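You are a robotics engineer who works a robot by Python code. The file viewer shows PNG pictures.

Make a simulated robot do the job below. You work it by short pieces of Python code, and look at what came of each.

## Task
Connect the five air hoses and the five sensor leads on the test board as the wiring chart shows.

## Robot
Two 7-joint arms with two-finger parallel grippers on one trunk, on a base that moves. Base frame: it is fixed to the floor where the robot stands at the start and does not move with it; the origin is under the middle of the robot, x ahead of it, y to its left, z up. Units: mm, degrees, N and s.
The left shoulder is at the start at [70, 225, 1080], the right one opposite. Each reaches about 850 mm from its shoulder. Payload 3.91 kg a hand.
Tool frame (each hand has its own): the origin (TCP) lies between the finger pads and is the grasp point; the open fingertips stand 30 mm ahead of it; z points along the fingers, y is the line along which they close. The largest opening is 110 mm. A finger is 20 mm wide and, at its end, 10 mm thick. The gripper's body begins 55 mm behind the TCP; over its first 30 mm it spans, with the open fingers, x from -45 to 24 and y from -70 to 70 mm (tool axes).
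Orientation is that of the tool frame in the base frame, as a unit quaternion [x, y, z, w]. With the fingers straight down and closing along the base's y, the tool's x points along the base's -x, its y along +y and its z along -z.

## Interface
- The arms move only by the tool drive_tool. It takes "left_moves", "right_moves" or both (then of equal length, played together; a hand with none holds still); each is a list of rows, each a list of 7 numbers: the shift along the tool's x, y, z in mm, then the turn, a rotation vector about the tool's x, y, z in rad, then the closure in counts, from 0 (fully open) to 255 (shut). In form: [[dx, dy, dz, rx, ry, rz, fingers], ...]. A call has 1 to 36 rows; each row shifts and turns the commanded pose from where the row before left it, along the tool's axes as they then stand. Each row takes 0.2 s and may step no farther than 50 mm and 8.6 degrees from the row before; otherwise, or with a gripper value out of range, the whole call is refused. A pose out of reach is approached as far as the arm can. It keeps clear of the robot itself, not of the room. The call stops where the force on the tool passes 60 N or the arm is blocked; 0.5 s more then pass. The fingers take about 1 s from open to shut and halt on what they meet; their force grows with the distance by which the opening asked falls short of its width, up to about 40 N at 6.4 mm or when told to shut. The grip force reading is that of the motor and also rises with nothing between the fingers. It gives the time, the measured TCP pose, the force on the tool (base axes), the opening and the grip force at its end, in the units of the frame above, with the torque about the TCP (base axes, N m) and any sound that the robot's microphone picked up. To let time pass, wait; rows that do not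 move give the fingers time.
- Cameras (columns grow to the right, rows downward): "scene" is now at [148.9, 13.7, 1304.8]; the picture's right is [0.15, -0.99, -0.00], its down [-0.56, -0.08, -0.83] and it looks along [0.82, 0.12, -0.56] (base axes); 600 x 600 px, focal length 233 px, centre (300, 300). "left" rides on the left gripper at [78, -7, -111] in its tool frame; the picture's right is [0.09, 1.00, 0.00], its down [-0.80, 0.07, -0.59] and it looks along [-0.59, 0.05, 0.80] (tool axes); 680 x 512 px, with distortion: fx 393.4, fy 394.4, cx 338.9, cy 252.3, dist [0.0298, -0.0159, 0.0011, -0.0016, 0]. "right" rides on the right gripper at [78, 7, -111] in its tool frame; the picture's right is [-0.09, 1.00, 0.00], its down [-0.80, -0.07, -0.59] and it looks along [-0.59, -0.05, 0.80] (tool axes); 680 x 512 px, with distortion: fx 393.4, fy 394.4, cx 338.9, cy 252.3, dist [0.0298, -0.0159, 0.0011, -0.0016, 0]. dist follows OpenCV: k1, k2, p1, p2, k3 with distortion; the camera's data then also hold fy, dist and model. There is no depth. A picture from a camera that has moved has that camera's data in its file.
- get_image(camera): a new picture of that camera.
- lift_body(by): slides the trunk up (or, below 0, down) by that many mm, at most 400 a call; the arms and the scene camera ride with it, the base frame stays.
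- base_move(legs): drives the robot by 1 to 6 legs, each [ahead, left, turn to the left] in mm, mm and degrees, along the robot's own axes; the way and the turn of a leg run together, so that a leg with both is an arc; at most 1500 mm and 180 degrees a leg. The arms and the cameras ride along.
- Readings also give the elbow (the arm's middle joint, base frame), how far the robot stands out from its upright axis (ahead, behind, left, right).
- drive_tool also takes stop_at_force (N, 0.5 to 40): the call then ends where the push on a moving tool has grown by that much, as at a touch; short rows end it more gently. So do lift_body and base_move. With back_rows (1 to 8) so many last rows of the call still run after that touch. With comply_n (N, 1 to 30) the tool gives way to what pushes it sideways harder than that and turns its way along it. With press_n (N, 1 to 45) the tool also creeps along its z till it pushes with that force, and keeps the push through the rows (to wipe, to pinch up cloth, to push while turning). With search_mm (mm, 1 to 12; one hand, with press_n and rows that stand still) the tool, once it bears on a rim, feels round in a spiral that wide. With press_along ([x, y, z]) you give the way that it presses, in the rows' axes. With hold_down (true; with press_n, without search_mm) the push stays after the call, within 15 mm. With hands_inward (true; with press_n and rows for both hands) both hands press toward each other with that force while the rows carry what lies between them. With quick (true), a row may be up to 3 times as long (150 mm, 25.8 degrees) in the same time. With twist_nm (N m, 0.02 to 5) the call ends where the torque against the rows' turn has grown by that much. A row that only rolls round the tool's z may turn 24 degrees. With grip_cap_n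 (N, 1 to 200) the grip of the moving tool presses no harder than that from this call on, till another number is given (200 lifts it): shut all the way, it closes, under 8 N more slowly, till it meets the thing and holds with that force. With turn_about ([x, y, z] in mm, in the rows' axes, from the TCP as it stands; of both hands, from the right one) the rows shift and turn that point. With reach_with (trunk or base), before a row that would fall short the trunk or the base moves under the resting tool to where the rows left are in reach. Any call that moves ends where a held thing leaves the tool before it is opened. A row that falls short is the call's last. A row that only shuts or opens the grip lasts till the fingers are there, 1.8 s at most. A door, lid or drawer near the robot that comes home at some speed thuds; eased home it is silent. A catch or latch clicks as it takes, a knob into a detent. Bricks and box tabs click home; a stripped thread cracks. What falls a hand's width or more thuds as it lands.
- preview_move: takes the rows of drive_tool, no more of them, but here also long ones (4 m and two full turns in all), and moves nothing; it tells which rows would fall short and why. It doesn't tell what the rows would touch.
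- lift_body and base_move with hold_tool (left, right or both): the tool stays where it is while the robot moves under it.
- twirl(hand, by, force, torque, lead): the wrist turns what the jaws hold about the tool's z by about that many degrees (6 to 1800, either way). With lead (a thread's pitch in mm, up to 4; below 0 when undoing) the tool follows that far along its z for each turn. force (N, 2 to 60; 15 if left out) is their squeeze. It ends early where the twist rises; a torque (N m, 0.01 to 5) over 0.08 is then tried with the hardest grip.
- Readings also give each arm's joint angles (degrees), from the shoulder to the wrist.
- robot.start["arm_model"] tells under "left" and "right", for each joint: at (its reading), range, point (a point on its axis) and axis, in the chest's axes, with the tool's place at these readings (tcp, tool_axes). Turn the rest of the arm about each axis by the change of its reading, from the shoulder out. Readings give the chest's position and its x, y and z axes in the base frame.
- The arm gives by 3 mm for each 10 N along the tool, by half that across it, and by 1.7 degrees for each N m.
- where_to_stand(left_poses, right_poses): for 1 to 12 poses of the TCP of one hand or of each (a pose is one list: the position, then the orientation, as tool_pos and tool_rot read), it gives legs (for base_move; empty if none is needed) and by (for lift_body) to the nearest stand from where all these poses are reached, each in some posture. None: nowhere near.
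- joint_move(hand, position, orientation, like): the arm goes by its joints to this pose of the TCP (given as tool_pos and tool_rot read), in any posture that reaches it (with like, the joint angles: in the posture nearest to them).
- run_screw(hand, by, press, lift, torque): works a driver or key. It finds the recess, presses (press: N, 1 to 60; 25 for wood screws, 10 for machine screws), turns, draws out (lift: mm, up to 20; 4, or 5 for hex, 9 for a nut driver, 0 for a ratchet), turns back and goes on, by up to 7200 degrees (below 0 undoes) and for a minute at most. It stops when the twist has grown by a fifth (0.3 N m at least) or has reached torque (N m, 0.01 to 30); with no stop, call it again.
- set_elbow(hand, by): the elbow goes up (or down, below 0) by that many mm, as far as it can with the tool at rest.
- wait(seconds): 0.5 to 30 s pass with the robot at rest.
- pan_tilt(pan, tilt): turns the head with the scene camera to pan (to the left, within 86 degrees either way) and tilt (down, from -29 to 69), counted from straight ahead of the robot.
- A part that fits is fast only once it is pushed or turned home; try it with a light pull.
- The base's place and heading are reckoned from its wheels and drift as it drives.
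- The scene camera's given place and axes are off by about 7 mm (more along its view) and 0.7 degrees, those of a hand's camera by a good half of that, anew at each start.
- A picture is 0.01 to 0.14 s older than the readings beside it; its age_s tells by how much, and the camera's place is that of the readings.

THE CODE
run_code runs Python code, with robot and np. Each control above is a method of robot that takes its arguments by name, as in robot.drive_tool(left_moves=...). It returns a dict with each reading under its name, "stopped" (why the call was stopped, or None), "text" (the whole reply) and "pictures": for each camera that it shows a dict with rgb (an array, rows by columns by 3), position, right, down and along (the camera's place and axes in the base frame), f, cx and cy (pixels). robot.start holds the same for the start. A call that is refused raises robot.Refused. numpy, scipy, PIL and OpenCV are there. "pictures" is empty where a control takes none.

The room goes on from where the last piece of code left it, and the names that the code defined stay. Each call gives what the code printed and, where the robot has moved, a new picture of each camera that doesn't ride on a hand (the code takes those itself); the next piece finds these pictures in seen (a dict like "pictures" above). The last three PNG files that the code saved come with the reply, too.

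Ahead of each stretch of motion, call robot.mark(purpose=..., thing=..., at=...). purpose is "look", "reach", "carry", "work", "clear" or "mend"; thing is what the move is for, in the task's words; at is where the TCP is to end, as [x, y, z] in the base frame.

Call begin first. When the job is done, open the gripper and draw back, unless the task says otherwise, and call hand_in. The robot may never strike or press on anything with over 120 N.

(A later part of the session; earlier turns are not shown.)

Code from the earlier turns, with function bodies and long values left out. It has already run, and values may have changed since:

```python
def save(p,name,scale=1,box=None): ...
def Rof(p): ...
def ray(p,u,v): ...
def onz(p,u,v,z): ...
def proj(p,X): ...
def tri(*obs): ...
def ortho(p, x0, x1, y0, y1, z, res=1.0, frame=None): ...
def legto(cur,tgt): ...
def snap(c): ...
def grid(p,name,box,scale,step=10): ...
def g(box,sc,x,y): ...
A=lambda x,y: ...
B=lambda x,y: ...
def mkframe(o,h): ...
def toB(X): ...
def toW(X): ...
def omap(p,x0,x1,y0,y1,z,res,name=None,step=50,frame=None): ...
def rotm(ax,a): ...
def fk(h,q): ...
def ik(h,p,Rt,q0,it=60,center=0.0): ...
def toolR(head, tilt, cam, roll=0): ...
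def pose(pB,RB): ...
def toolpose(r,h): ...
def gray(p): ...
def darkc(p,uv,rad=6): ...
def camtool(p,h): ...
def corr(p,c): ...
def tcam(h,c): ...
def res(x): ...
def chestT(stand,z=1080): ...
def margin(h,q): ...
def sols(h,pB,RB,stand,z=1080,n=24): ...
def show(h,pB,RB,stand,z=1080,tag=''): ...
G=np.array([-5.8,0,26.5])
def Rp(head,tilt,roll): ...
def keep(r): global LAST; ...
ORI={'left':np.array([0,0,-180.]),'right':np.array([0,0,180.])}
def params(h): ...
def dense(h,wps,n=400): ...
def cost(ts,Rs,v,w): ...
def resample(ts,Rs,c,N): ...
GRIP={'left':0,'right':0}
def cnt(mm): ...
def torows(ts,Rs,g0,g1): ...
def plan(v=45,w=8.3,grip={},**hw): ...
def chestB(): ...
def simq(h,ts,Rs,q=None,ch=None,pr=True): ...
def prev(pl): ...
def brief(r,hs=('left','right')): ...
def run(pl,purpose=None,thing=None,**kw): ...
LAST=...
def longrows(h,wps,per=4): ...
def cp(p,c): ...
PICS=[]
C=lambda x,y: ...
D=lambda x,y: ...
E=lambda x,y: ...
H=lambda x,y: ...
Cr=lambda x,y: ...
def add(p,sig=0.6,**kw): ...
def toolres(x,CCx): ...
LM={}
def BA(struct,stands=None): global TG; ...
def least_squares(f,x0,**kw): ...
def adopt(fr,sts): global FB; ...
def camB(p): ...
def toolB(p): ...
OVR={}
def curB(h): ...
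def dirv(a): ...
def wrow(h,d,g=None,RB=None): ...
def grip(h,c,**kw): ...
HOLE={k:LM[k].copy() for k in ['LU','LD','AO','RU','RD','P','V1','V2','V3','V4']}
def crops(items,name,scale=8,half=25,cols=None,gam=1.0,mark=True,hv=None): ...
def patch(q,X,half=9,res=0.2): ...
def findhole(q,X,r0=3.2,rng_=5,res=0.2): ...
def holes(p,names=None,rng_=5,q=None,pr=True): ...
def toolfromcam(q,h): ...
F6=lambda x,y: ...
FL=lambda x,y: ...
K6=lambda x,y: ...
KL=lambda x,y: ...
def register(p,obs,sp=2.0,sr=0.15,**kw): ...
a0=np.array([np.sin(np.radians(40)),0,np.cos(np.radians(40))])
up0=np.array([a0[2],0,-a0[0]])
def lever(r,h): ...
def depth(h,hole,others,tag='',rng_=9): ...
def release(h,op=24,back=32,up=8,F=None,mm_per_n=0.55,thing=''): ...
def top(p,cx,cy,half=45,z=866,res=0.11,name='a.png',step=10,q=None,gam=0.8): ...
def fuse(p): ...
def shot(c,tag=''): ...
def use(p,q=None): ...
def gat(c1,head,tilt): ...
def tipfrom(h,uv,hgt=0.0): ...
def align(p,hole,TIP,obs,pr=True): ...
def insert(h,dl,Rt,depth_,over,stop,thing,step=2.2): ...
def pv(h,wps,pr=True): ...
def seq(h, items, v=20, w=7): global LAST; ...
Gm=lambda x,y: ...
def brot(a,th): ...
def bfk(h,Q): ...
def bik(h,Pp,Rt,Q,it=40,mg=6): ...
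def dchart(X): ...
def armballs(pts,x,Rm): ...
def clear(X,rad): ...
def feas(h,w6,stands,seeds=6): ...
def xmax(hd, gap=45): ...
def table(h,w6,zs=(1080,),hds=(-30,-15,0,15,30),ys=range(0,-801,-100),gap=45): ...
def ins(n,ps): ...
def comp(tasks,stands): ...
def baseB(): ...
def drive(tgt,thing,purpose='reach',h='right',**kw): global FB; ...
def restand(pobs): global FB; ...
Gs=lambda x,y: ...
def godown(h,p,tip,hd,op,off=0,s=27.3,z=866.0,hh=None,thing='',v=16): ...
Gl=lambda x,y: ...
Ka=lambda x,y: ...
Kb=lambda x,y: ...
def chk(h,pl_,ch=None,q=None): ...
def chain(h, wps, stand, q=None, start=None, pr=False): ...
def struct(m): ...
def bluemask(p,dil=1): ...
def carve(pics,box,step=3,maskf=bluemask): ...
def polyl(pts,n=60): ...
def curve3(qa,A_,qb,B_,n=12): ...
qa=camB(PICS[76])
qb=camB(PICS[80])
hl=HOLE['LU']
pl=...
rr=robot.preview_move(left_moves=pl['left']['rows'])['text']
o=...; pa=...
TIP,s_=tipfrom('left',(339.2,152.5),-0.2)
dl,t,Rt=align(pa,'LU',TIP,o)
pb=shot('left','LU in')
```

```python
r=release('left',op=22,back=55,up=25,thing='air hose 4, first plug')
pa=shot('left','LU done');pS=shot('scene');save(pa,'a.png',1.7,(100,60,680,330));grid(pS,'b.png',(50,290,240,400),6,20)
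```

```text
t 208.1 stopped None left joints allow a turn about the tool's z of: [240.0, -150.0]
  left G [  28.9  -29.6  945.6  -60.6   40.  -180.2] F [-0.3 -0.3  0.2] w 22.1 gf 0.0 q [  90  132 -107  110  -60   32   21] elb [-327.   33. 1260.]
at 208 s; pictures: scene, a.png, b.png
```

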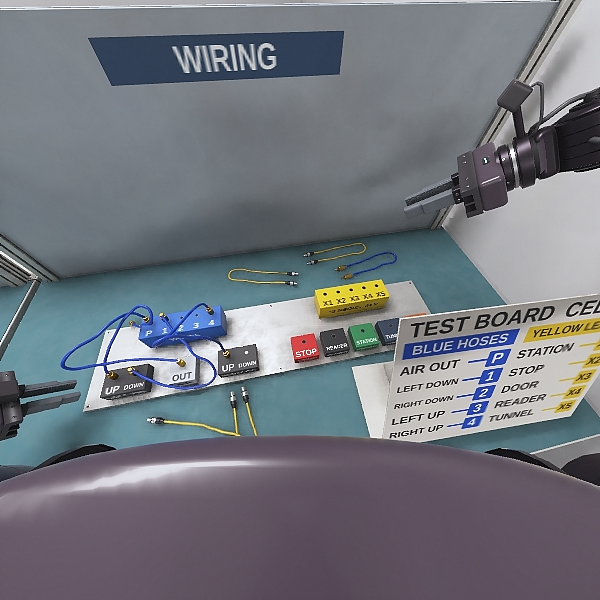

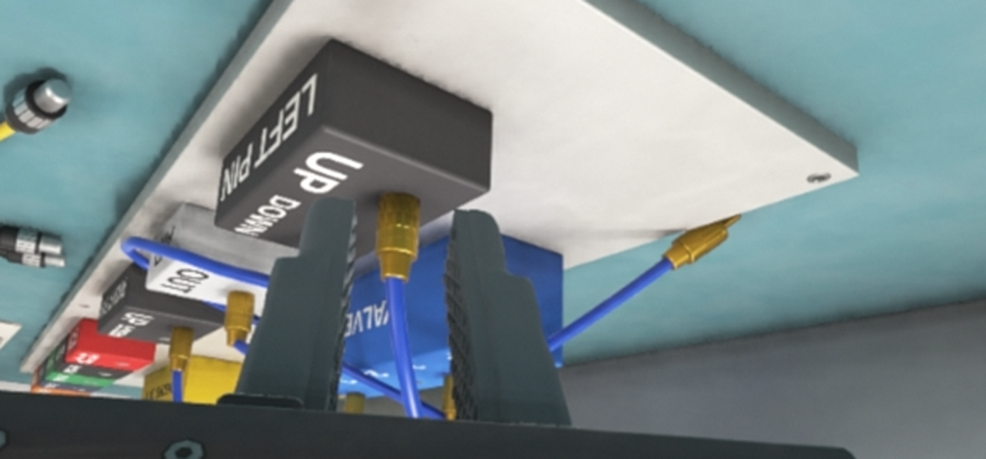

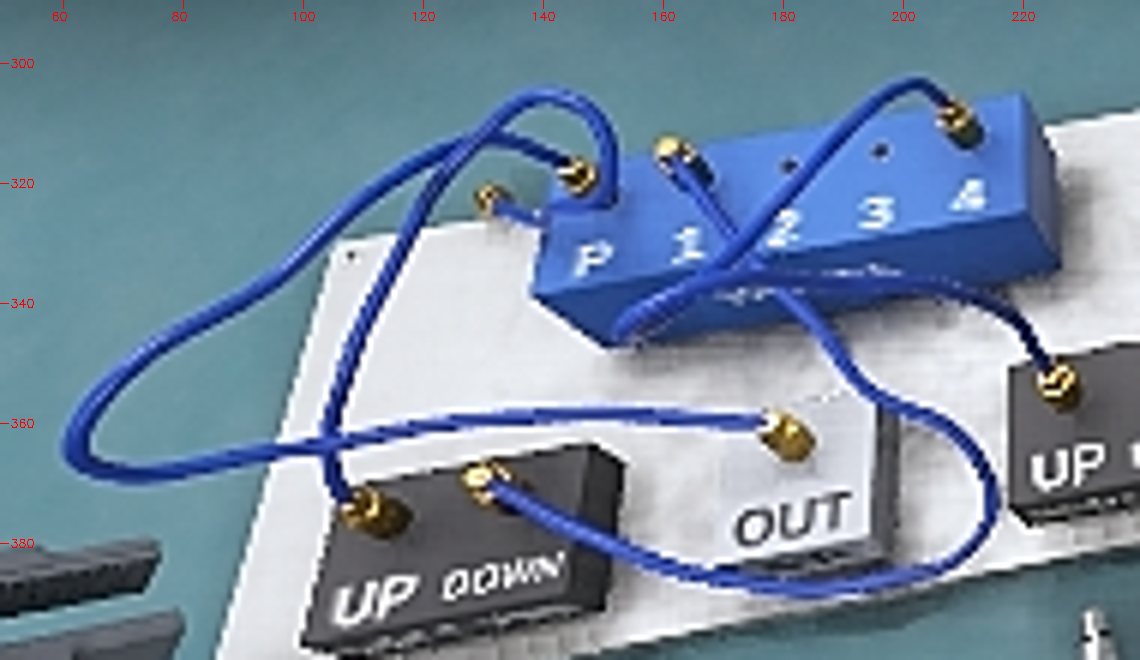

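```python
pb_=[p for p in PICS if p['tag']=='hover LU'][0];pc_=[p for p in PICS if p['tag']=='LU in'][0]
qa=camB(pa);qs=register(pS,holes(pS,['V2','V3','RD','STOP','X1','X3'],pr=False),sp=2,sr=.25,pr=False)
La=lambda x,y:g((100,60),1.7,x,y);Sb=lambda x,y:g((50,290),6,x,y)
print('jn',tri((qa,*La(669,260)),(qs,*Sb(492,203))))
for uv in [(640,283),(600,311),(556,345)]:
    best=min([tri((qa,*La(*uv)),(qs,*Sb(*b))) for b in polyl([(492,203),(540,217),(580,208),(610,200),(612,150),(590,110),(550,93)],100)],key=lambda z:z[1][0]);print(best)
pr_=shot('right');save(pr_,'a.png',3,(150,0,420,110))
crops([(pa,La(705,238))],'b.png',9,34,gam=0.8,mark=False,hv=24)
```

```text
jn (array([205.91, -78.64, 887.05]), [1.7, 1.7])
(array([ 236.68, -119.76,  880.24]), [0.0, 0.0])
(array([ 186.54, -103.95,  909.28]), [0.1, 0.1])
(array([ 173.42, -119.15,  925.58]), [0.0, 0.0])
at 208 s; pictures: a.png, b.png
```

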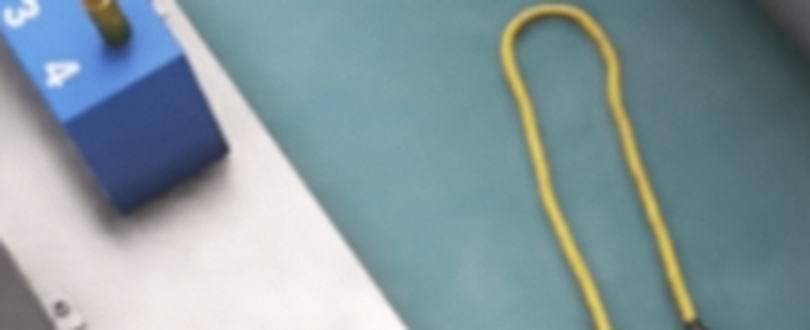

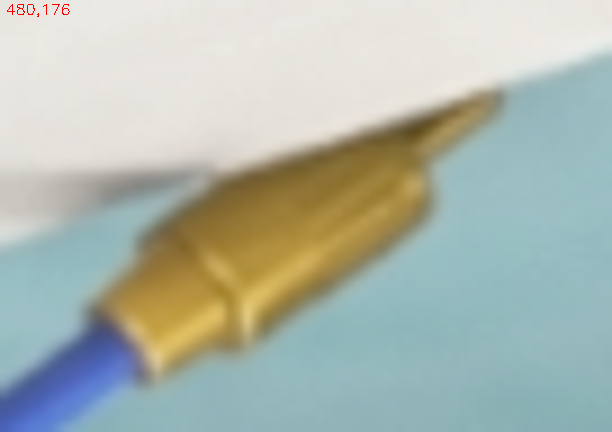

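```python
Kh=lambda x,y:g((480,176),9,x,y)
tp=onz(qa,*Kh(497,97),862.5);print(tp,np.linalg.norm(tp-[205.9,-78.6,887]))
pl=plan(v=35,left=[[50,30,985,-75,33,-180],[175,-5,975,-120,8,-180],[216,-68,930,-147,-13,-180]],grip={'left':cnt(23)});chk('left',pl['left'])
rr=robot.preview_move(left_moves=pl['left']['rows'])['text'];print(rr,len(pl['left']['rows']))
if 'every row' in rr:
    r=run(pl,'reach','air hose 4, second plug')
    pb=shot('left','pre h');save(pb,'a.png',1.5,(0,0,680,330));crops([(pb,proj(camB(pb),[218,-70,875]))],'b.png',7,45,gam=0.8,mark=False)
```

```text
[231.59 -59.93 862.5 ] 40.10486471399
left min clear 167 at row 13 of 15 ik err 0 margin 2 end q [-34. 116.   6. 105. -52.   1. -16.] elb [ -51.    9. 1367.]
every row is in reach 14
t 211.7 stopped None left joints allow a turn about the tool's z of: [170.0, -190.0]
  left G [ 215.3  -67.7  928.8 -146.9  -12.8 -179.9] F [ 0.9  0.  -0.3] w 22.1 gf 0.0 q [-31 116   4 106 -52   1 -16] elb [ -52.   10. 1368.]
at 212 s; pictures: scene, a.png, b.png
```

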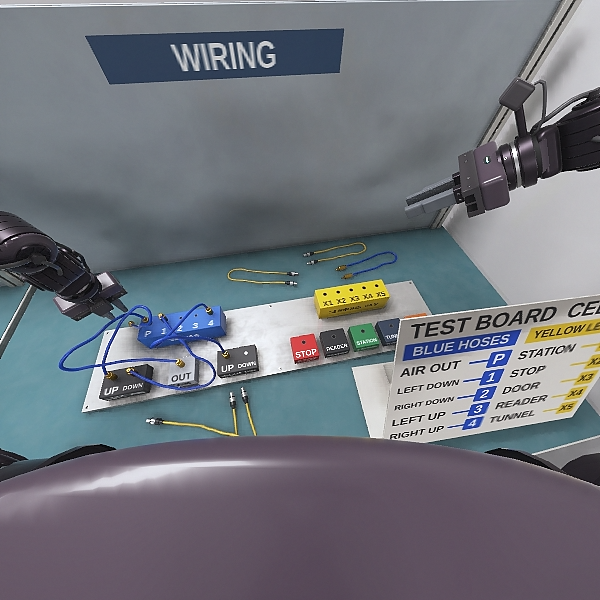

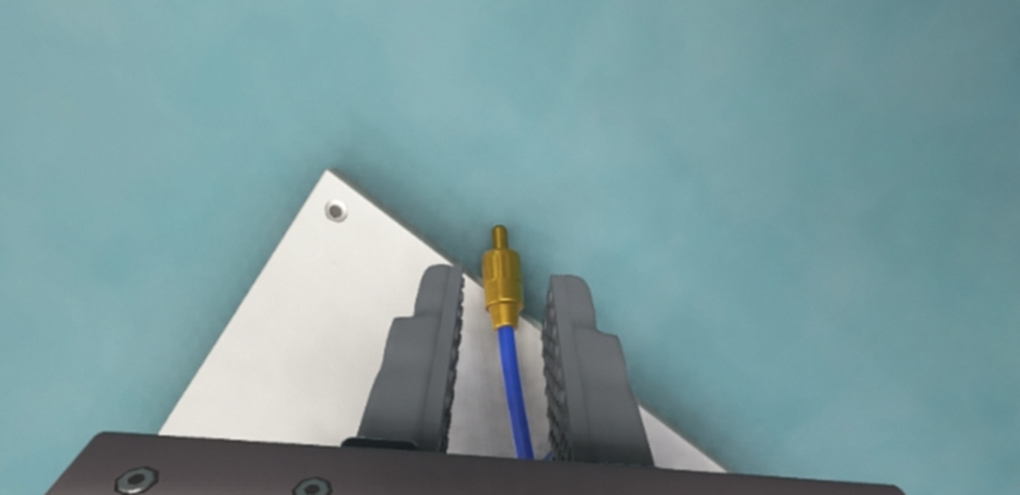

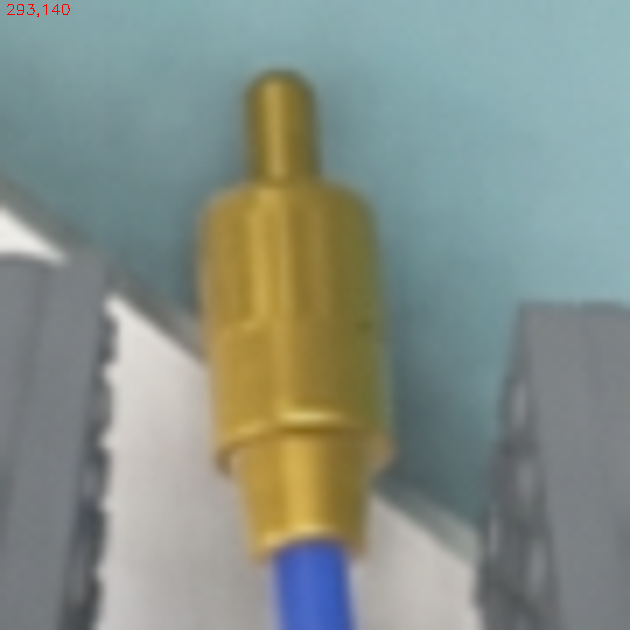

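```python
Kp=lambda x,y:g((293,140),7,x,y)
qb=register(pb,dict(s1=H(335.5,211),c1=H(327,170)),sp=1.0);qa=register(pa,dict(s1=La(818,177),c1=La(857,175),tbl=La(490,189),tfl=La(329,126)),sp=1.0)
tp,e1=tri((qb,*Kp(280,76)),(qa,*Kh(497,97)));jn,e2=tri((qb,*Kp(310,553)),(qa,*Kh(120,345)));ax=(tp-jn)/np.linalg.norm(tp-jn)
hd=np.degrees(np.arctan2(ax[1],ax[0]));pit=np.degrees(np.arcsin(-ax[2]));print(tp,e1,jn,e2,np.linalg.norm(tp-jn),hd,pit)
gp=tp-27.0*ax;print(gp);h3=HOLE['V3']
wg=[*gp,hd-180,-(50-pit),-180]
for ps in (-120,-140):
    lg=pv('left',[wg,[gp[0]+10,gp[1],950,hd-180,-5,-180],[235,-170,1010,-135,25,-180],[h3[0]+10,h3[1]+5,h3[2]+60,ps,40,-180],[h3[0],h3[1],h3[2]+15,ps,40,-180]],pr=ps==-120)
```

```text
reg shift [-0.77 -0.21 -0.19] [ 0.04 -0.01  0.08] res [ 2.1 -1.5 -2.2  1.9]
reg shift [-2.17  1.79  1.67] [ 0.02 -0.04  0.12] res [ 0.3 -0.1 -0.3 -0.   0.6  0.2 -0.6 -0. ]
[228.69 -57.64 864.31] [0.1, 0.1] [205.12 -78.86 887.49] [0.3, 0.3] 39.28451157537598 41.99531724619654 36.17056214305133
[212.49 -72.23 880.24]
every row is in reach
  left 0 [-33. 116.   5. 106. -52.   1. -16.] e0 elb [ -49.    9. 1368.] wr [ 180.  -91. 1141.]
  left 5 [-45. 119.  10. 103. -47.  -2.  -4.] e0 elb [ -22.   -4. 1354.] wr [ 181. -102. 1099.]
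  left 10 [-36. 121.   9.  99. -55.  15.  -9.] e0 elb [ -33.   -7. 1380.] wr [ 213.  -81. 1166.]
  left 15 [-40. 128.  13.  89. -58.  35. -11.] e0 elb [ -11.  -33. 1395.] wr [ 253.  -76. 1200.]
  left 20 [-47. 135.  16.  81. -58.  53.  -9.] e0 elb [  17.  -65. 1398.] wr [ 289.  -91. 1209.]
  left 25 [-52. 136.  20.  79. -55.  63.  -2.] e0 elb [  32.  -75. 1386.] wr [ 303. -112. 1193.]
  left 30 [-52. 126.  27.  89. -49.  59.  15.] e0 elb [  11.  -37. 1364.] wr [ 272. -129. 1168.]
  left 35 [-57. 123.  26.  94. -38.  53.  23.] e0 elb [   9.  -26. 1344.] wr [ 244. -142. 1115.]
  left 36 [-58. 124.  25.  94. -37.  53.  24.] e0 elb [  11.  -28. 1343.] wr [ 243. -143. 1109.]
every row is in reach
at 212 s; pictures: scene
```

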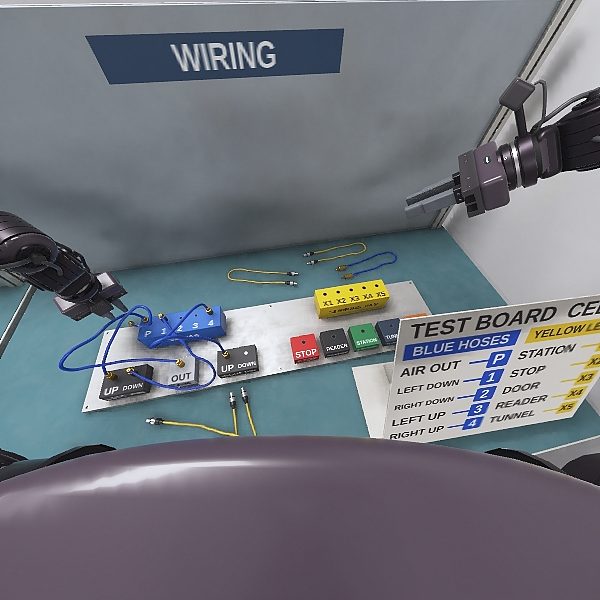

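```python
use(pb,qb)
pl=plan(v=16,left=[[gp[0]-3,gp[1]-3,gp[2]+20,*wg[3:]],wg],grip={'left':cnt(22)})
r=run(pl,'reach','air hose 4, second plug')
p1=shot('left','at h');crops([(p1,(337,205))],'a.png',5,45,gam=0.7,mark=False,hv=75)
```

```text
t 213.6 stopped None left joints allow a turn about the tool's z of: [180.0, -180.0]
  left G [ 213.8  -72.9  880.5 -138.2  -13.7 -180.2] F [-0.2  0.4  0.1] w 22.1 gf 0.1 q [-46 118  10 104 -47  -4  -4] elb [ -26.   -4. 1350.]
at 214 s; pictures: scene, a.png
```

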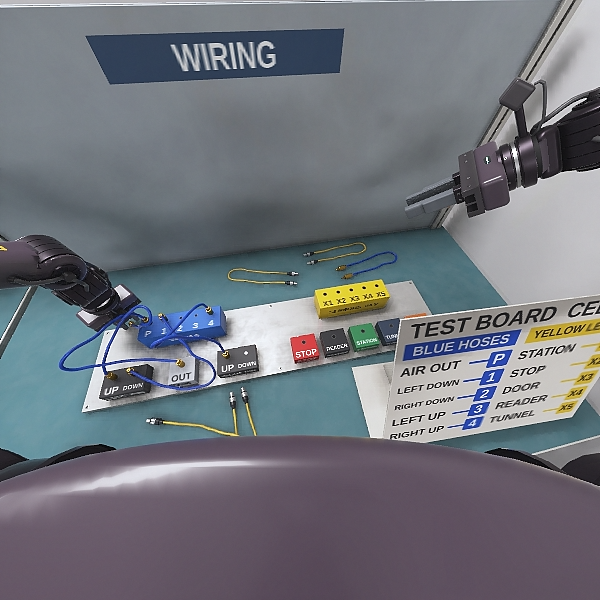

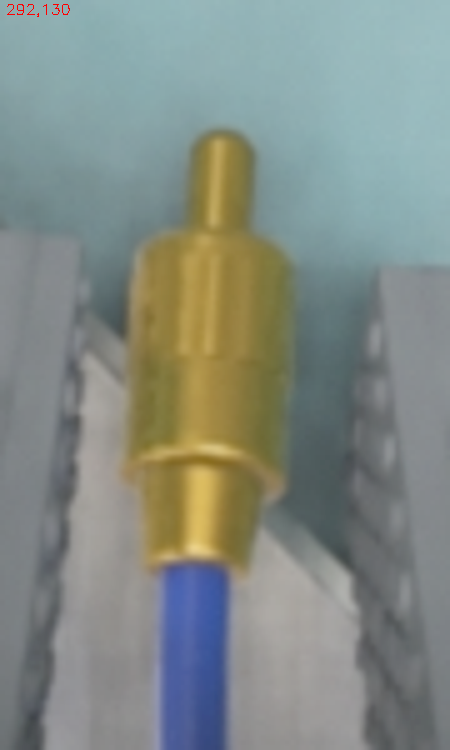

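```python
q1=camB(p1);s1u=proj(q1,LM['s1']);s1u=darkc(p1,s1u,7);sbu=darkc(pb,H(335.5,211),5)
crops([(p1,s1u),(pb,sbu),(pa,La(818,177))],'a.png',6,28)
q1=register(p1,dict(s1=s1u),sp=1.0);qb=register(pb,dict(s1=sbu),sp=1.0);qa=register(pa,dict(s1=La(818,177),tbl=La(490,189),tfl=La(329,126)),sp=1.0)
K1=lambda x,y:g((292,130),5,x,y)
tp,e1=tri((qb,*Kp(280,76)),(qa,*Kh(497,97)),(q1,*K1(224,134)));jn,e2=tri((qb,*Kp(310,553)),(qa,*Kh(120,345)),(q1,*K1(196,568)));ax=(tp-jn)/np.linalg.norm(tp-jn)
print(tp,e1,jn,e2,np.linalg.norm(tp-jn),np.degrees(np.arctan2(ax[1],ax[0])),np.degrees(np.arcsin(-ax[2])))
t,Rt=toolfromcam(q1,'left');tt=(tp-t)@Rt;jj=(jn-t)@Rt;print(tt,jj,'phi',np.degrees(np.arctan2(*(tt-jj)[[0,2]])),'hgt',(tt-G)@up0,(jj-G)@up0,'s',(tt-G)@a0,t+Rt@G)
```

```text
reg shift [-0.05  0.49  0.09] [-0.02  0.03  0.  ] res [-0. -0.]
reg shift [ 0.5  -0.48 -0.18] [-0.01 -0.06 -0.02] res [ 0. -0.]
reg shift [-2.33  1.99  1.81] [ 0.02 -0.05  0.12] res [ 0.  -0.1  0.5  0.1 -0.6  0. ]
[230.08 -58.11 863.73] [0.1, 0.0, 0.1] [206.55 -79.31 886.91] [0.3, 0.6, 0.4] 39.244484180370314 42.01328140348979 36.193375790168574
[11.49 -0.75 48.26] [-13.82  -0.72  18.28] phi 40.17020074190555 hgt -0.7412487345174055 -0.8578267344976477 s 27.788770728008924 [214.27 -73.33 880.81]
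at 214 s; pictures: a.png
```

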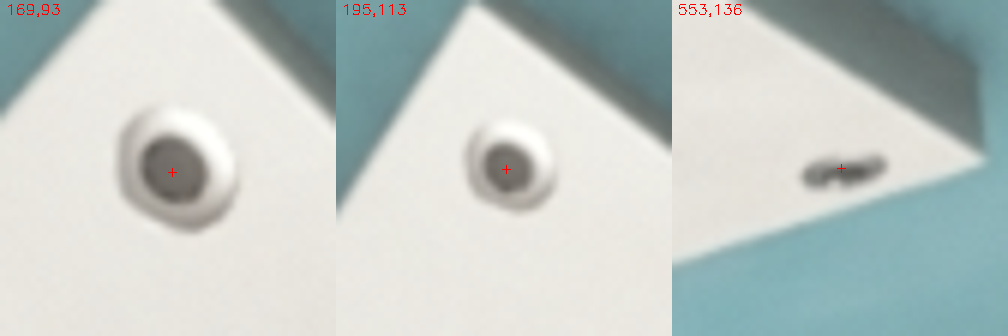

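```python
d=-1.0*up0+[0,-0.5,0]
r=keep(robot.drive_tool(left_moves=[[*map(float,d),0,0,0,GRIP['left']],[0,0,0,0,0,0,255]]));GRIP['left']=255;brief(r,['left'])
pH=shot('left','held h');g0=params('left')
pl=plan(v=32,left=[[g0[0]+14,g0[1]+2,935,-138,-8,-180],[245,-160,1005,-136,22,-180],[h3[0]+14,h3[1]+12,h3[2]+62,-135,39,-180],[h3[0],h3[1],h3[2]+37,-135,39,-180]]);chk('left',pl['left'])
rr=robot.preview_move(left_moves=pl['left']['rows'])['text'];print(rr,len(pl['left']['rows']))
if 'every row' in rr:
    r=run(pl,'carry','air hose 4, second plug')
    pa=shot('left','hover V3');save(pa,'a.png',1.5,(0,0,680,320))
    crops([(pH,(337,205)),(pa,(337,205))],'b.png',5,40,gam=0.7,mark=False,hv=80)
    o=holes(pa,['V2','V3','RD'],rng_=6)
```

```text
t 214.5 stopped None left joints allow a turn about the tool's z of: [180.0, -180.0]
  left G [ 213.3  -72.   880.7 -138.5  -13.6 -180.5] F [-0.1  0.6 -0.2] w 12.3 gf 40.6 q [-46 118  10 104 -47  -4  -4] elb [ -27.   -3. 1350.]
left min clear 86 at row 6 of 12 ik err 0 margin 6 end q [-60. 132.  30.  88. -50.  59.   6.] elb [  37.  -61. 1354.]
every row is in reach 11
t 217.2 stopped None left joints allow a turn about the tool's z of: [210.0, -170.0]
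  left G [ 169.9 -266.5  967.  -134.8   39.  -180.1] F [-0.8 -0.5 -1. ] w 12.3 gf 40.4 q [-60 130  32  89 -52  58   5] elb [  37.  -55. 1351.]
V2 [-1.6 -0.9] 0.88 0.83 | V3 [-1.6 -1. ] 0.53 0.84 | RD [-0.7  4.1] 0.08 0.19 |
at 217 s; pictures: scene, a.png, b.png
```

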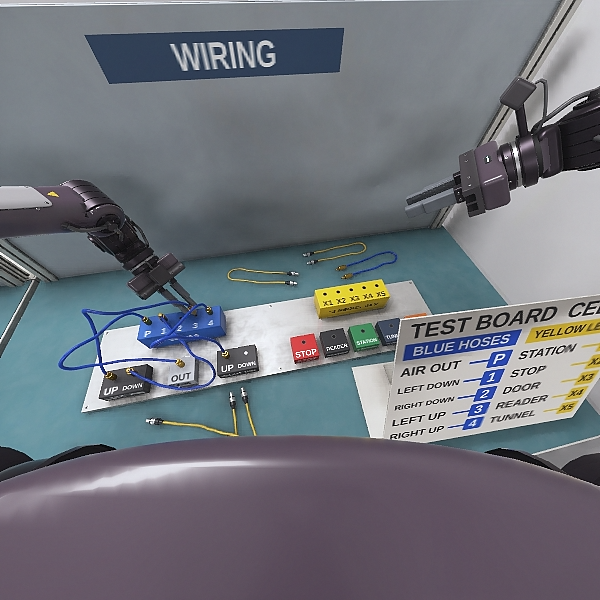

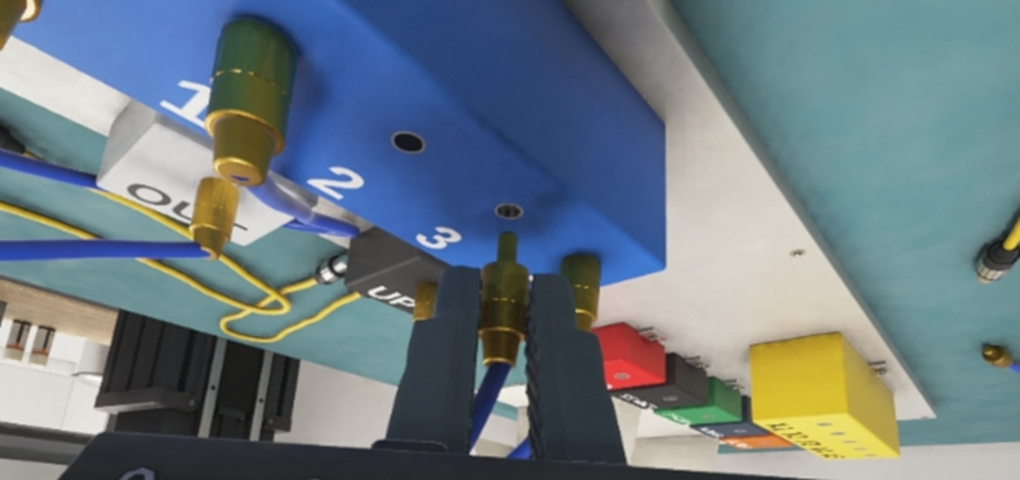

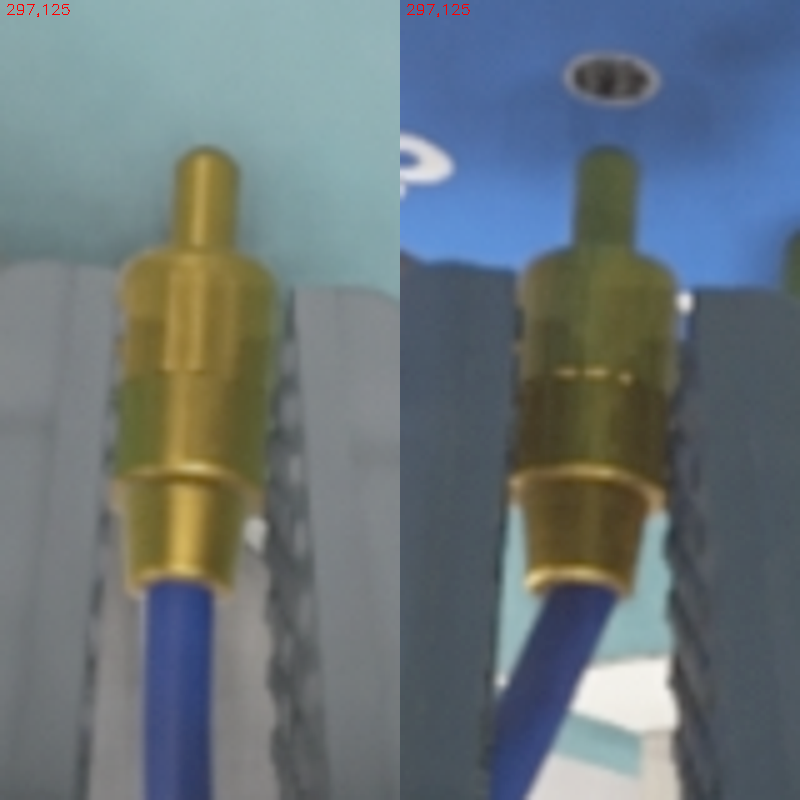

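```python
TIP,s_=tipfrom('left',(338.0,154.3),-0.8);print(TIP,s_,tipfrom('left',(332.5,241.5),-0.8))
dl,t,Rt=align(pa,'V3',TIP,o)
r=insert('left',dl,Rt,12,9.5,22,'air hose 4 into valve port 3',step=2.6)
pb,t,Rt=depth('left','V3',['V2'],rng_=6);save(pb,'a.png',2.5,(240,110,440,280))
```

```text
[12.12 -0.18 49.1 ] 28.834812578438818 (array([-13.07,  -0.11,  19.08]), -10.359114779824036)
reg shift [ 0.93  0.45 -0.43] [-0.02 -0.03 -0.02] res [-0.1 -0.1  0.1  0.1]
delta [ 0.15  0.32 -6.48] axis [ 0.01  0.02 -1.  ]
t 220.6 stopped stopped in row 12 (left hand): the force on the tool changed by as much as was asked; the commanded pose now lies on the row's line, as far along as the tool got left joints allow a turn about the tool's z of: [210.0, -170.0] heard: snap stopped in row 12 (left hand): the force on the tool changed by as much as was asked; the commanded pose now lies on the row's line, as far along as the tool got
  left G [ 171.4 -265.2  948.9 -135.7   39.4 -180.5] F [-0.5  2.6  2.8] w 12.3 gf 40.4 q [-62 132  29  88 -47  59   7] elb [  39.  -65. 1346.]
G-hole [ 0.48  0.12 16.28]
at 221 s; pictures: scene, a.png
```

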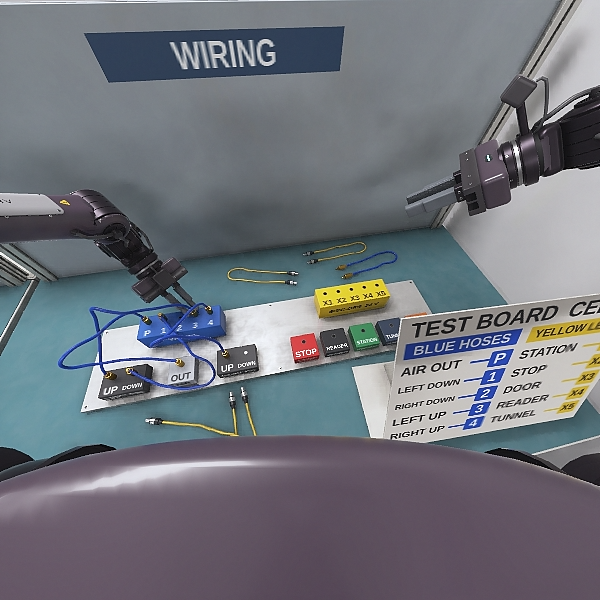

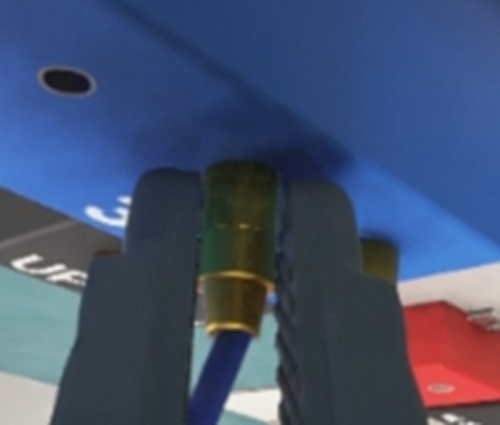

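```python
r=release('left',op=20,back=40,up=35,thing='air hose 4, second plug')
h2=HOLE['V2'];hr=HOLE['RD']
W2=[[255,-715,1020,95,50,0],[267,-732,866,100,50,0],[270,-720,940,100,50,0],[290,-480,1080,120,45,90],[235,-260,1040,152,40,180],[h2[0],h2[1],h2[2]+16,152,40,180],[240,-270,1040,150,40,180],[260,-420,1000,110,45,60],[260,-450,866,90,50,0],[220,-430,1000,90,45,90],[hr[0]+10,hr[1]-20,1000,100,40,180],[hr[0],hr[1],hr[2]+16,100,40,180]]
for st in [(-305,-440,10,1320),(-305,-500,10,1320),(-310,-470,20,1320),(-310,-470,20,1350),(-300,-500,0,1320)]: lg=chain('right',W2,st)
```

```text
t 223.5 stopped None left joints allow a turn about the tool's z of: [210.0, -180.0]
  left G [ 198.4 -238.8  983.7 -135.1   38.7 -180. ] F [ 0.7 -0.1 -0.2] w 19.7 gf 0.1 q [-57 136  23  82 -50  67   1] elb [  37.  -76. 1367.]
(-305, -440, 10, 1320) clear 0 err 4 at [ 252. -268. 1054.] qmin [  65.  -16. -146.   22.  -73.   -2. -165.] qmax [117.  78. -94. 120.  10.  93.  57.]
(-305, -500, 10, 1320) clear 0 err 63 at [ 204. -244.  985.] qmin [  64.  -15. -146.    8.  -70.   -6. -156.] qmax [117.  76. -91. 116.  28.  97.  82.]
(-310, -470, 20, 1320) clear 0 err 0 at  qmin [  61.   -9. -143.   24.  -77.   -6. -164.] qmax [117.  88. -91. 125.  -0.  89.  60.]
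(-310, -470, 20, 1350) clear 0 err 0 at  qmin [  57.  -10. -145.   19.  -75.   -6. -162.] qmax [117.  89. -91. 122.   4.  89.  55.]
(-300, -500, 0, 1320) clear -39 err 87 at [ 199. -242.  977.] qmin [  56.  -19. -143.    4.  -62.   -7. -153.] qmax [117.  74. -78. 107.  34.  97.  83.]
at 224 s; pictures: scene
```

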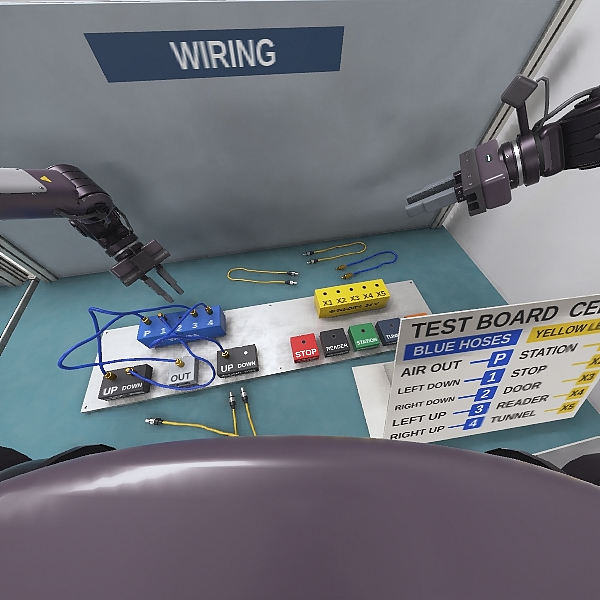

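```python
robot.mark(purpose='reach',thing='air hose 5 (behind the sensor box)',at=list(map(float,np.array(LAST['right_tool_pos'])+[0,0,70])))
r=keep(robot.lift_body(by=70));brief(r);print(chestB()[1])
qp=np.array([120,62,-112,100,-55,30,0.]);Rc,tc=chestB();q0=np.array(LAST['left_joint angles'])
for s in np.linspace(0,1,7):
    x,Rm,pts,_=fk('left',q0+(qp-q0)*s);print((Rc@(x+Rm@G)+tc).round(0),(Rc@Rm)[:,2].round(2),'cam',(Rc@(x+Rm@[85,0,-115])+tc).round(0),'elb',(Rc@pts[3]+tc).round(0))
```

```text
t 224.9 stopped None
  left G [ 199.1 -238.3 1053.4 -135.1   38.7 -180. ] F [0.7 0.2 0.2] w 19.7 gf 0.0 q [-57 136  24  82 -50  67   1] elb [  39.  -78. 1438.]
  right G [ 146.2 -739.6 1267.8   60.4   50.3    0.4] F [-0.6 -0.6  0.5] w 22.5 gf 0.1 q [ 117   74  -97  107  -59   40 -109] elb [-253. -970. 1377.]
[-303.07 -442.55 1332.5 ]
[ 196. -238. 1055.] [-0.44 -0.44 -0.78] cam [ 309. -126. 1109.] elb [  41.  -76. 1435.]
[ 218. -110. 1116.] [-0.11 -0.48 -0.87] cam [ 278.   26. 1196.] elb [ -47.  -10. 1469.]
[ 206.  -61. 1118.] [ 0.1  -0.58 -0.81] cam [ 226.   91. 1187.] elb [-118.   37. 1434.]
[ 214. -106. 1094.] [ 0.18 -0.7  -0.69] cam [ 226.   56. 1138.] elb [-134.   57. 1367.]
[ 241. -212. 1100.] [ 0.14 -0.78 -0.61] cam [ 272.  -50. 1131.] elb [ -95.   49. 1322.]
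[ 258. -317. 1141.] [ 0.06 -0.76 -0.65] cam [ 317. -167. 1190.] elb [ -35.   21. 1334.]
[ 269. -367. 1194.] [ 0.13 -0.6  -0.79] cam [ 332. -244. 1290.] elb [  -2.  -14. 1405.]
at 225 s; pictures: scene
```

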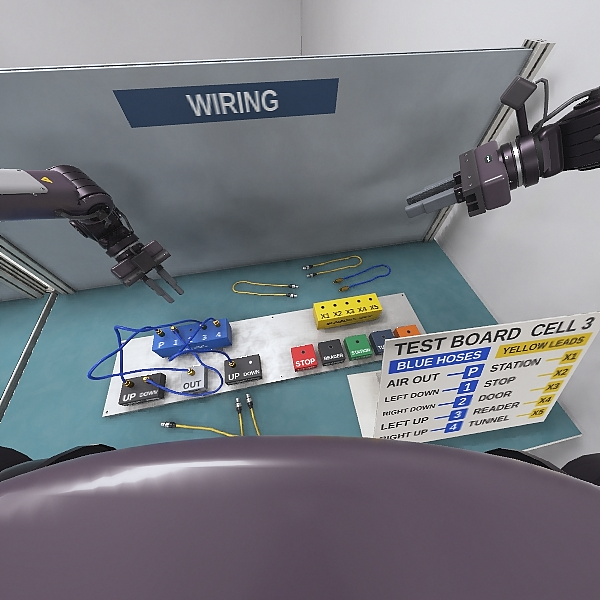

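```python
import inspect
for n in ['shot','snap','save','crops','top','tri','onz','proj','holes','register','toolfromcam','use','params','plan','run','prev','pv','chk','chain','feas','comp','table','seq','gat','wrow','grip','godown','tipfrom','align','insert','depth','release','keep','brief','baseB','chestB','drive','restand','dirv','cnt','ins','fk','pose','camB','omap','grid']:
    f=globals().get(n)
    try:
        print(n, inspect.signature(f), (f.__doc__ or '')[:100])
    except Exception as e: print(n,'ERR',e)
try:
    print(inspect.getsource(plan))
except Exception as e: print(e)
print(ORI,GRIP,OVR)
print(baseB(), params('left'), params('right'))
```

```text
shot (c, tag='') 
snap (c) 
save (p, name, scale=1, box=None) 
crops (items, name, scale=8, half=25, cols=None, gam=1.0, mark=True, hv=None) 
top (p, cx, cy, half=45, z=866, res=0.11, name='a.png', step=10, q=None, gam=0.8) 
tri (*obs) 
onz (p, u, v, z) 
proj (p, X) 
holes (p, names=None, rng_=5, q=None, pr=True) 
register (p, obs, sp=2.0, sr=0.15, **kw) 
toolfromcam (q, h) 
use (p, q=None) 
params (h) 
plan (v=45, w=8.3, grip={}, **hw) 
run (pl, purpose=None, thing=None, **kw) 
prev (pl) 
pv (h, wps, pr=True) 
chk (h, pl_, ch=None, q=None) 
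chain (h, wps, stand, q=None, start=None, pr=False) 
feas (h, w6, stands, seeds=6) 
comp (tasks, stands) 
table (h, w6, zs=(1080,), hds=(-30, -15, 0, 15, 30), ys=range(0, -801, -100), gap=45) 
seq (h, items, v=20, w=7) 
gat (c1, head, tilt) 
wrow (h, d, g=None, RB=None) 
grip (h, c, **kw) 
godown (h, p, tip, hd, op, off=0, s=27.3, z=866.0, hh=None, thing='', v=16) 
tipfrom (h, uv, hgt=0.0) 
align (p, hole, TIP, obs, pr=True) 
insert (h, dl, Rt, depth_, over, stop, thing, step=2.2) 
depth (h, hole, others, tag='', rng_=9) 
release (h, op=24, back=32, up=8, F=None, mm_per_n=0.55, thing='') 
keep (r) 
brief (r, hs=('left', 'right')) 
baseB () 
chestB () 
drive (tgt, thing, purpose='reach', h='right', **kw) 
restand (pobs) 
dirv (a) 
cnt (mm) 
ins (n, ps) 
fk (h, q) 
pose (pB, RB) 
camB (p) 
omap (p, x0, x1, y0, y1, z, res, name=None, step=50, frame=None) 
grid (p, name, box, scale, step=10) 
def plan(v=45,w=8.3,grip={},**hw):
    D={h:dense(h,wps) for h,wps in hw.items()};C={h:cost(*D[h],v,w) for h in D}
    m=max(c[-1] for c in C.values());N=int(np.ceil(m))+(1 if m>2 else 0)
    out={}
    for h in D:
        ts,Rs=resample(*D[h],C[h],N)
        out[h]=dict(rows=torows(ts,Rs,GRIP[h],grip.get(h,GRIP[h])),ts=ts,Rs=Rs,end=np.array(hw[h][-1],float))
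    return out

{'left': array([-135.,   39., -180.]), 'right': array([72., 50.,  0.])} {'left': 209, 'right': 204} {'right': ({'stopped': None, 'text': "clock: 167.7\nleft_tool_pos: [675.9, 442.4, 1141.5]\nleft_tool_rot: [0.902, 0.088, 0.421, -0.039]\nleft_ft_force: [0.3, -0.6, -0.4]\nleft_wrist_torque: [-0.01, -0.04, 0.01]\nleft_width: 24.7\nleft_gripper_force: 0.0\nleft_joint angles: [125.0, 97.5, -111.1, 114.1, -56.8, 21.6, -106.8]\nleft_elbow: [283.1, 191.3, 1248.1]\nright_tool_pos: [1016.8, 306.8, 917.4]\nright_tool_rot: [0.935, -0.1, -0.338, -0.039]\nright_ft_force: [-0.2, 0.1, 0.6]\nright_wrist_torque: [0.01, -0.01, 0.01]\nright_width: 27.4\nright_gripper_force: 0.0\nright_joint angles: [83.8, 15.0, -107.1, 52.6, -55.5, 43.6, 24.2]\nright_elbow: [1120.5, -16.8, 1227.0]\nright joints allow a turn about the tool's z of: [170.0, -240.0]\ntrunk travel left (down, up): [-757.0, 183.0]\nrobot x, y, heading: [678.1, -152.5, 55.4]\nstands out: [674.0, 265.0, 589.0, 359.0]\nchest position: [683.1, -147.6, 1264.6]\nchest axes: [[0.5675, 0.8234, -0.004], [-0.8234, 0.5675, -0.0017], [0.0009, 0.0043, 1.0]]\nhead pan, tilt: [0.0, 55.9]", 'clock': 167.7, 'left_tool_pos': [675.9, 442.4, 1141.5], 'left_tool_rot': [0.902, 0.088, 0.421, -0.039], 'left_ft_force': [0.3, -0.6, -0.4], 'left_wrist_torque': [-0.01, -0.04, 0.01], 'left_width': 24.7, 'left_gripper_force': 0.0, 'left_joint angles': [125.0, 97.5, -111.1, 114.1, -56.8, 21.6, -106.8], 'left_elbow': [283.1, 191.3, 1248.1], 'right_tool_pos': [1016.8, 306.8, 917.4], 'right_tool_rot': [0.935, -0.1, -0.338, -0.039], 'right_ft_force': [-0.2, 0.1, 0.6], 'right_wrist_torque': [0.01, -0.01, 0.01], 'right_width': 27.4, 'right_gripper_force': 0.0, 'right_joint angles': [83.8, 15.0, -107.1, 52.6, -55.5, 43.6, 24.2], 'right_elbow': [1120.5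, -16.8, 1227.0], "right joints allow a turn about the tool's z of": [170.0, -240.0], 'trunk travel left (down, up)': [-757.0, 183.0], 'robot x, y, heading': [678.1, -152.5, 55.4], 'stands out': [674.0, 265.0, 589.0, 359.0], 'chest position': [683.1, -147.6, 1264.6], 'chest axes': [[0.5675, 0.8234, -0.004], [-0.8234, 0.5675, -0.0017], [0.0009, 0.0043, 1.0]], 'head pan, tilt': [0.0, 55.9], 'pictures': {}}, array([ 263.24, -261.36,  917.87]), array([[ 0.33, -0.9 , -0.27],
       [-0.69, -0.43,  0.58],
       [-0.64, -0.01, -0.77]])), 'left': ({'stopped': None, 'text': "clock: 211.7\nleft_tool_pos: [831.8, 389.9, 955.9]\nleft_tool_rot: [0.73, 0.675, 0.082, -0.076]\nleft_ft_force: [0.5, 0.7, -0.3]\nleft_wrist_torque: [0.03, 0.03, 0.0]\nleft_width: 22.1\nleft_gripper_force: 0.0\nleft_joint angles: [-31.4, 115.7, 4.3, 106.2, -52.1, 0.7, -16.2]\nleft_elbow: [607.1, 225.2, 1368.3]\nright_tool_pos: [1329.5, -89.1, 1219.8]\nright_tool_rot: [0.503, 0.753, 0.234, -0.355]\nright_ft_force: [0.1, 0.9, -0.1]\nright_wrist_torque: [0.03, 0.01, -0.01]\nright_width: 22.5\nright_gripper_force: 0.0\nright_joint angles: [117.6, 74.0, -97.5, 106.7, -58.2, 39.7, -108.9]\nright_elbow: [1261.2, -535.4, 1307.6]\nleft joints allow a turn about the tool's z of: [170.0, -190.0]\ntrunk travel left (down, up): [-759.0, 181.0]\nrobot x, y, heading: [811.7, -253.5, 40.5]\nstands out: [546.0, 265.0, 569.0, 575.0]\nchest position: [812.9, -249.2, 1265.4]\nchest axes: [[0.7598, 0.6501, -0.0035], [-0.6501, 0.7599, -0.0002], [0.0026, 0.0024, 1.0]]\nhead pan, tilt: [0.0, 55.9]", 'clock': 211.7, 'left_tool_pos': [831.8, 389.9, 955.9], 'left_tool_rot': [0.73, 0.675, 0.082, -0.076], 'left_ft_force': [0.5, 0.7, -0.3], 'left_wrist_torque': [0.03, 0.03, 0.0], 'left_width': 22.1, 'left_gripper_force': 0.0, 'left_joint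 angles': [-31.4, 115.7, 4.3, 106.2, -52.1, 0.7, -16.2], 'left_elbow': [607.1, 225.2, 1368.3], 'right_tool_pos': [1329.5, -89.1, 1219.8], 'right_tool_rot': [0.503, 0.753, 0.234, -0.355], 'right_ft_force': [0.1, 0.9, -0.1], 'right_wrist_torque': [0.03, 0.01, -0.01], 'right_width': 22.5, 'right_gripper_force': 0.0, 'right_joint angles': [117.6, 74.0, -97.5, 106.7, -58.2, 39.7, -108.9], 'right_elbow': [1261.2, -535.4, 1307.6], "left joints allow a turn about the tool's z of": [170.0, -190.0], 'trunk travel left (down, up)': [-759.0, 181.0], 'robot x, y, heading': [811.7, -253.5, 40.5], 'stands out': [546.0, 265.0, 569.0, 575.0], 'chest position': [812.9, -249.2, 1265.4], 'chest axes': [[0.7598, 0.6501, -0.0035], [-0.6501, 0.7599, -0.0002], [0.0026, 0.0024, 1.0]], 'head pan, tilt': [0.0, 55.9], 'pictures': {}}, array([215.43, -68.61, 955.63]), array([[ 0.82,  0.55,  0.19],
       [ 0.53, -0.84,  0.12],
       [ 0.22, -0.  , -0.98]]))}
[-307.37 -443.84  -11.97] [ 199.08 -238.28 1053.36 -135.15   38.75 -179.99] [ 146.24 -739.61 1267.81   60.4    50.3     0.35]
at 225 s; pictures: none, as the robot has not moved
```

```python
ps=shot('scene','s_h5');save(ps,'a.png',1.5)
omap(ps,-280,450,-1000,100,866,0.9,'b.png');
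```

```text
at 225 s; pictures: a.png, b.png
```

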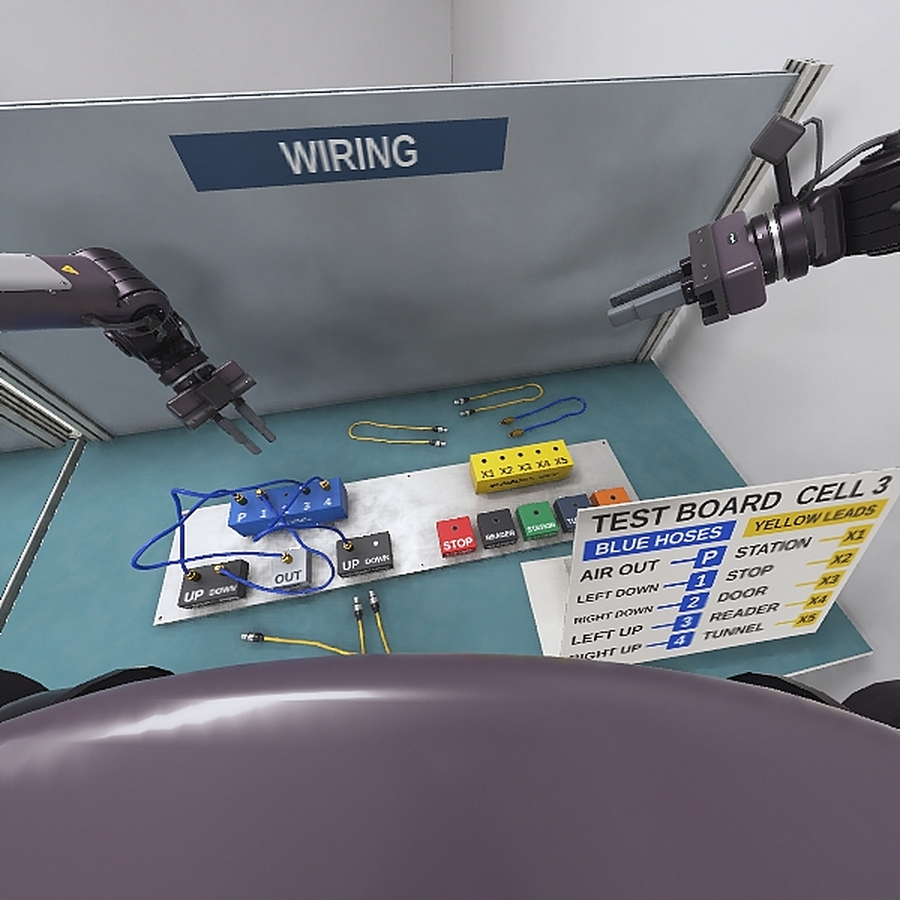

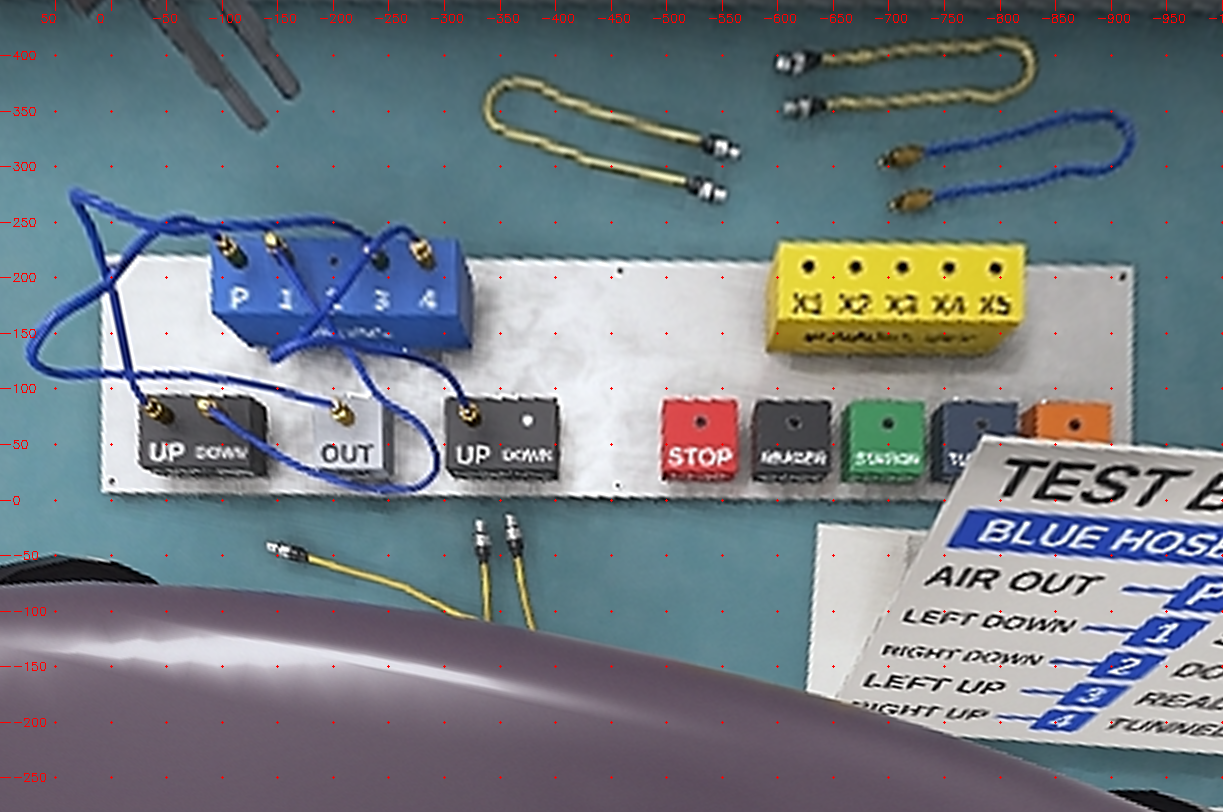

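```python
pl_=shot('left','l_h5');save(pl_,'a.png',1.5)
pr_=shot('right','r_h5');save(pr_,'b.png',1.5)
qp=np.array([120,62,-112,100,-55,30,0.]);q0=np.array(LAST['left_joint angles']);Rc,tc=chestB()
for s in np.linspace(0,1,11):
    x,Rm,pts,_=fk('left',q0+(qp-q0)*s);print(round(s,1),(Rc@(x+Rm@G)+tc).round(0),(Rc@Rm[:,2]).round(2),'elb',(Rc@pts[3]+tc).round(0),'wr',(Rc@pts[5]+tc).round(0))
```

```text
0.0 [ 196. -238. 1055.] [-0.44 -0.44 -0.78] elb [  41.  -76. 1435.] wr [ 295. -139. 1220.]
0.1 [ 218. -154. 1098.] [-0.24 -0.46 -0.86] elb [ -11.  -35. 1465.] wr [ 272.  -50. 1280.]
0.2 [ 216.  -92. 1121.] [-0.06 -0.5  -0.86] elb [ -64.    1. 1467.] wr [ 232.   20. 1306.]
0.3 [ 208.  -63. 1122.] [ 0.07 -0.55 -0.83] elb [-108.   30. 1445.] wr [ 194.   62. 1298.]
0.4 [ 205.  -68. 1108.] [ 0.15 -0.62 -0.77] elb [-132.   49. 1408.] wr [ 175.   71. 1270.]
0.5 [ 214. -106. 1094.] [ 0.18 -0.7  -0.69] elb [-134.   57. 1367.] wr [ 177.   49. 1241.]
0.6 [ 230. -166. 1092.] [ 0.16 -0.76 -0.63] elb [-116.   55. 1334.] wr [ 198.    1. 1226.]
0.7 [ 246. -235. 1106.] [ 0.12 -0.79 -0.61] elb [ -83.   44. 1319.] wr [ 224.  -62. 1234.]
0.8 [ 256. -299. 1131.] [ 0.07 -0.77 -0.63] elb [ -46.   27. 1326.] wr [ 244. -129. 1265.]
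0.9 [ 262. -346. 1161.] [ 0.07 -0.71 -0.7 ] elb [ -16.    7. 1356.] wr [ 252. -189. 1311.]
1.0 [ 269. -367. 1194.] [ 0.13 -0.6  -0.79] elb [  -2.  -14. 1405.] wr [ 246. -234. 1364.]
at 225 s; pictures: a.png, b.png
```

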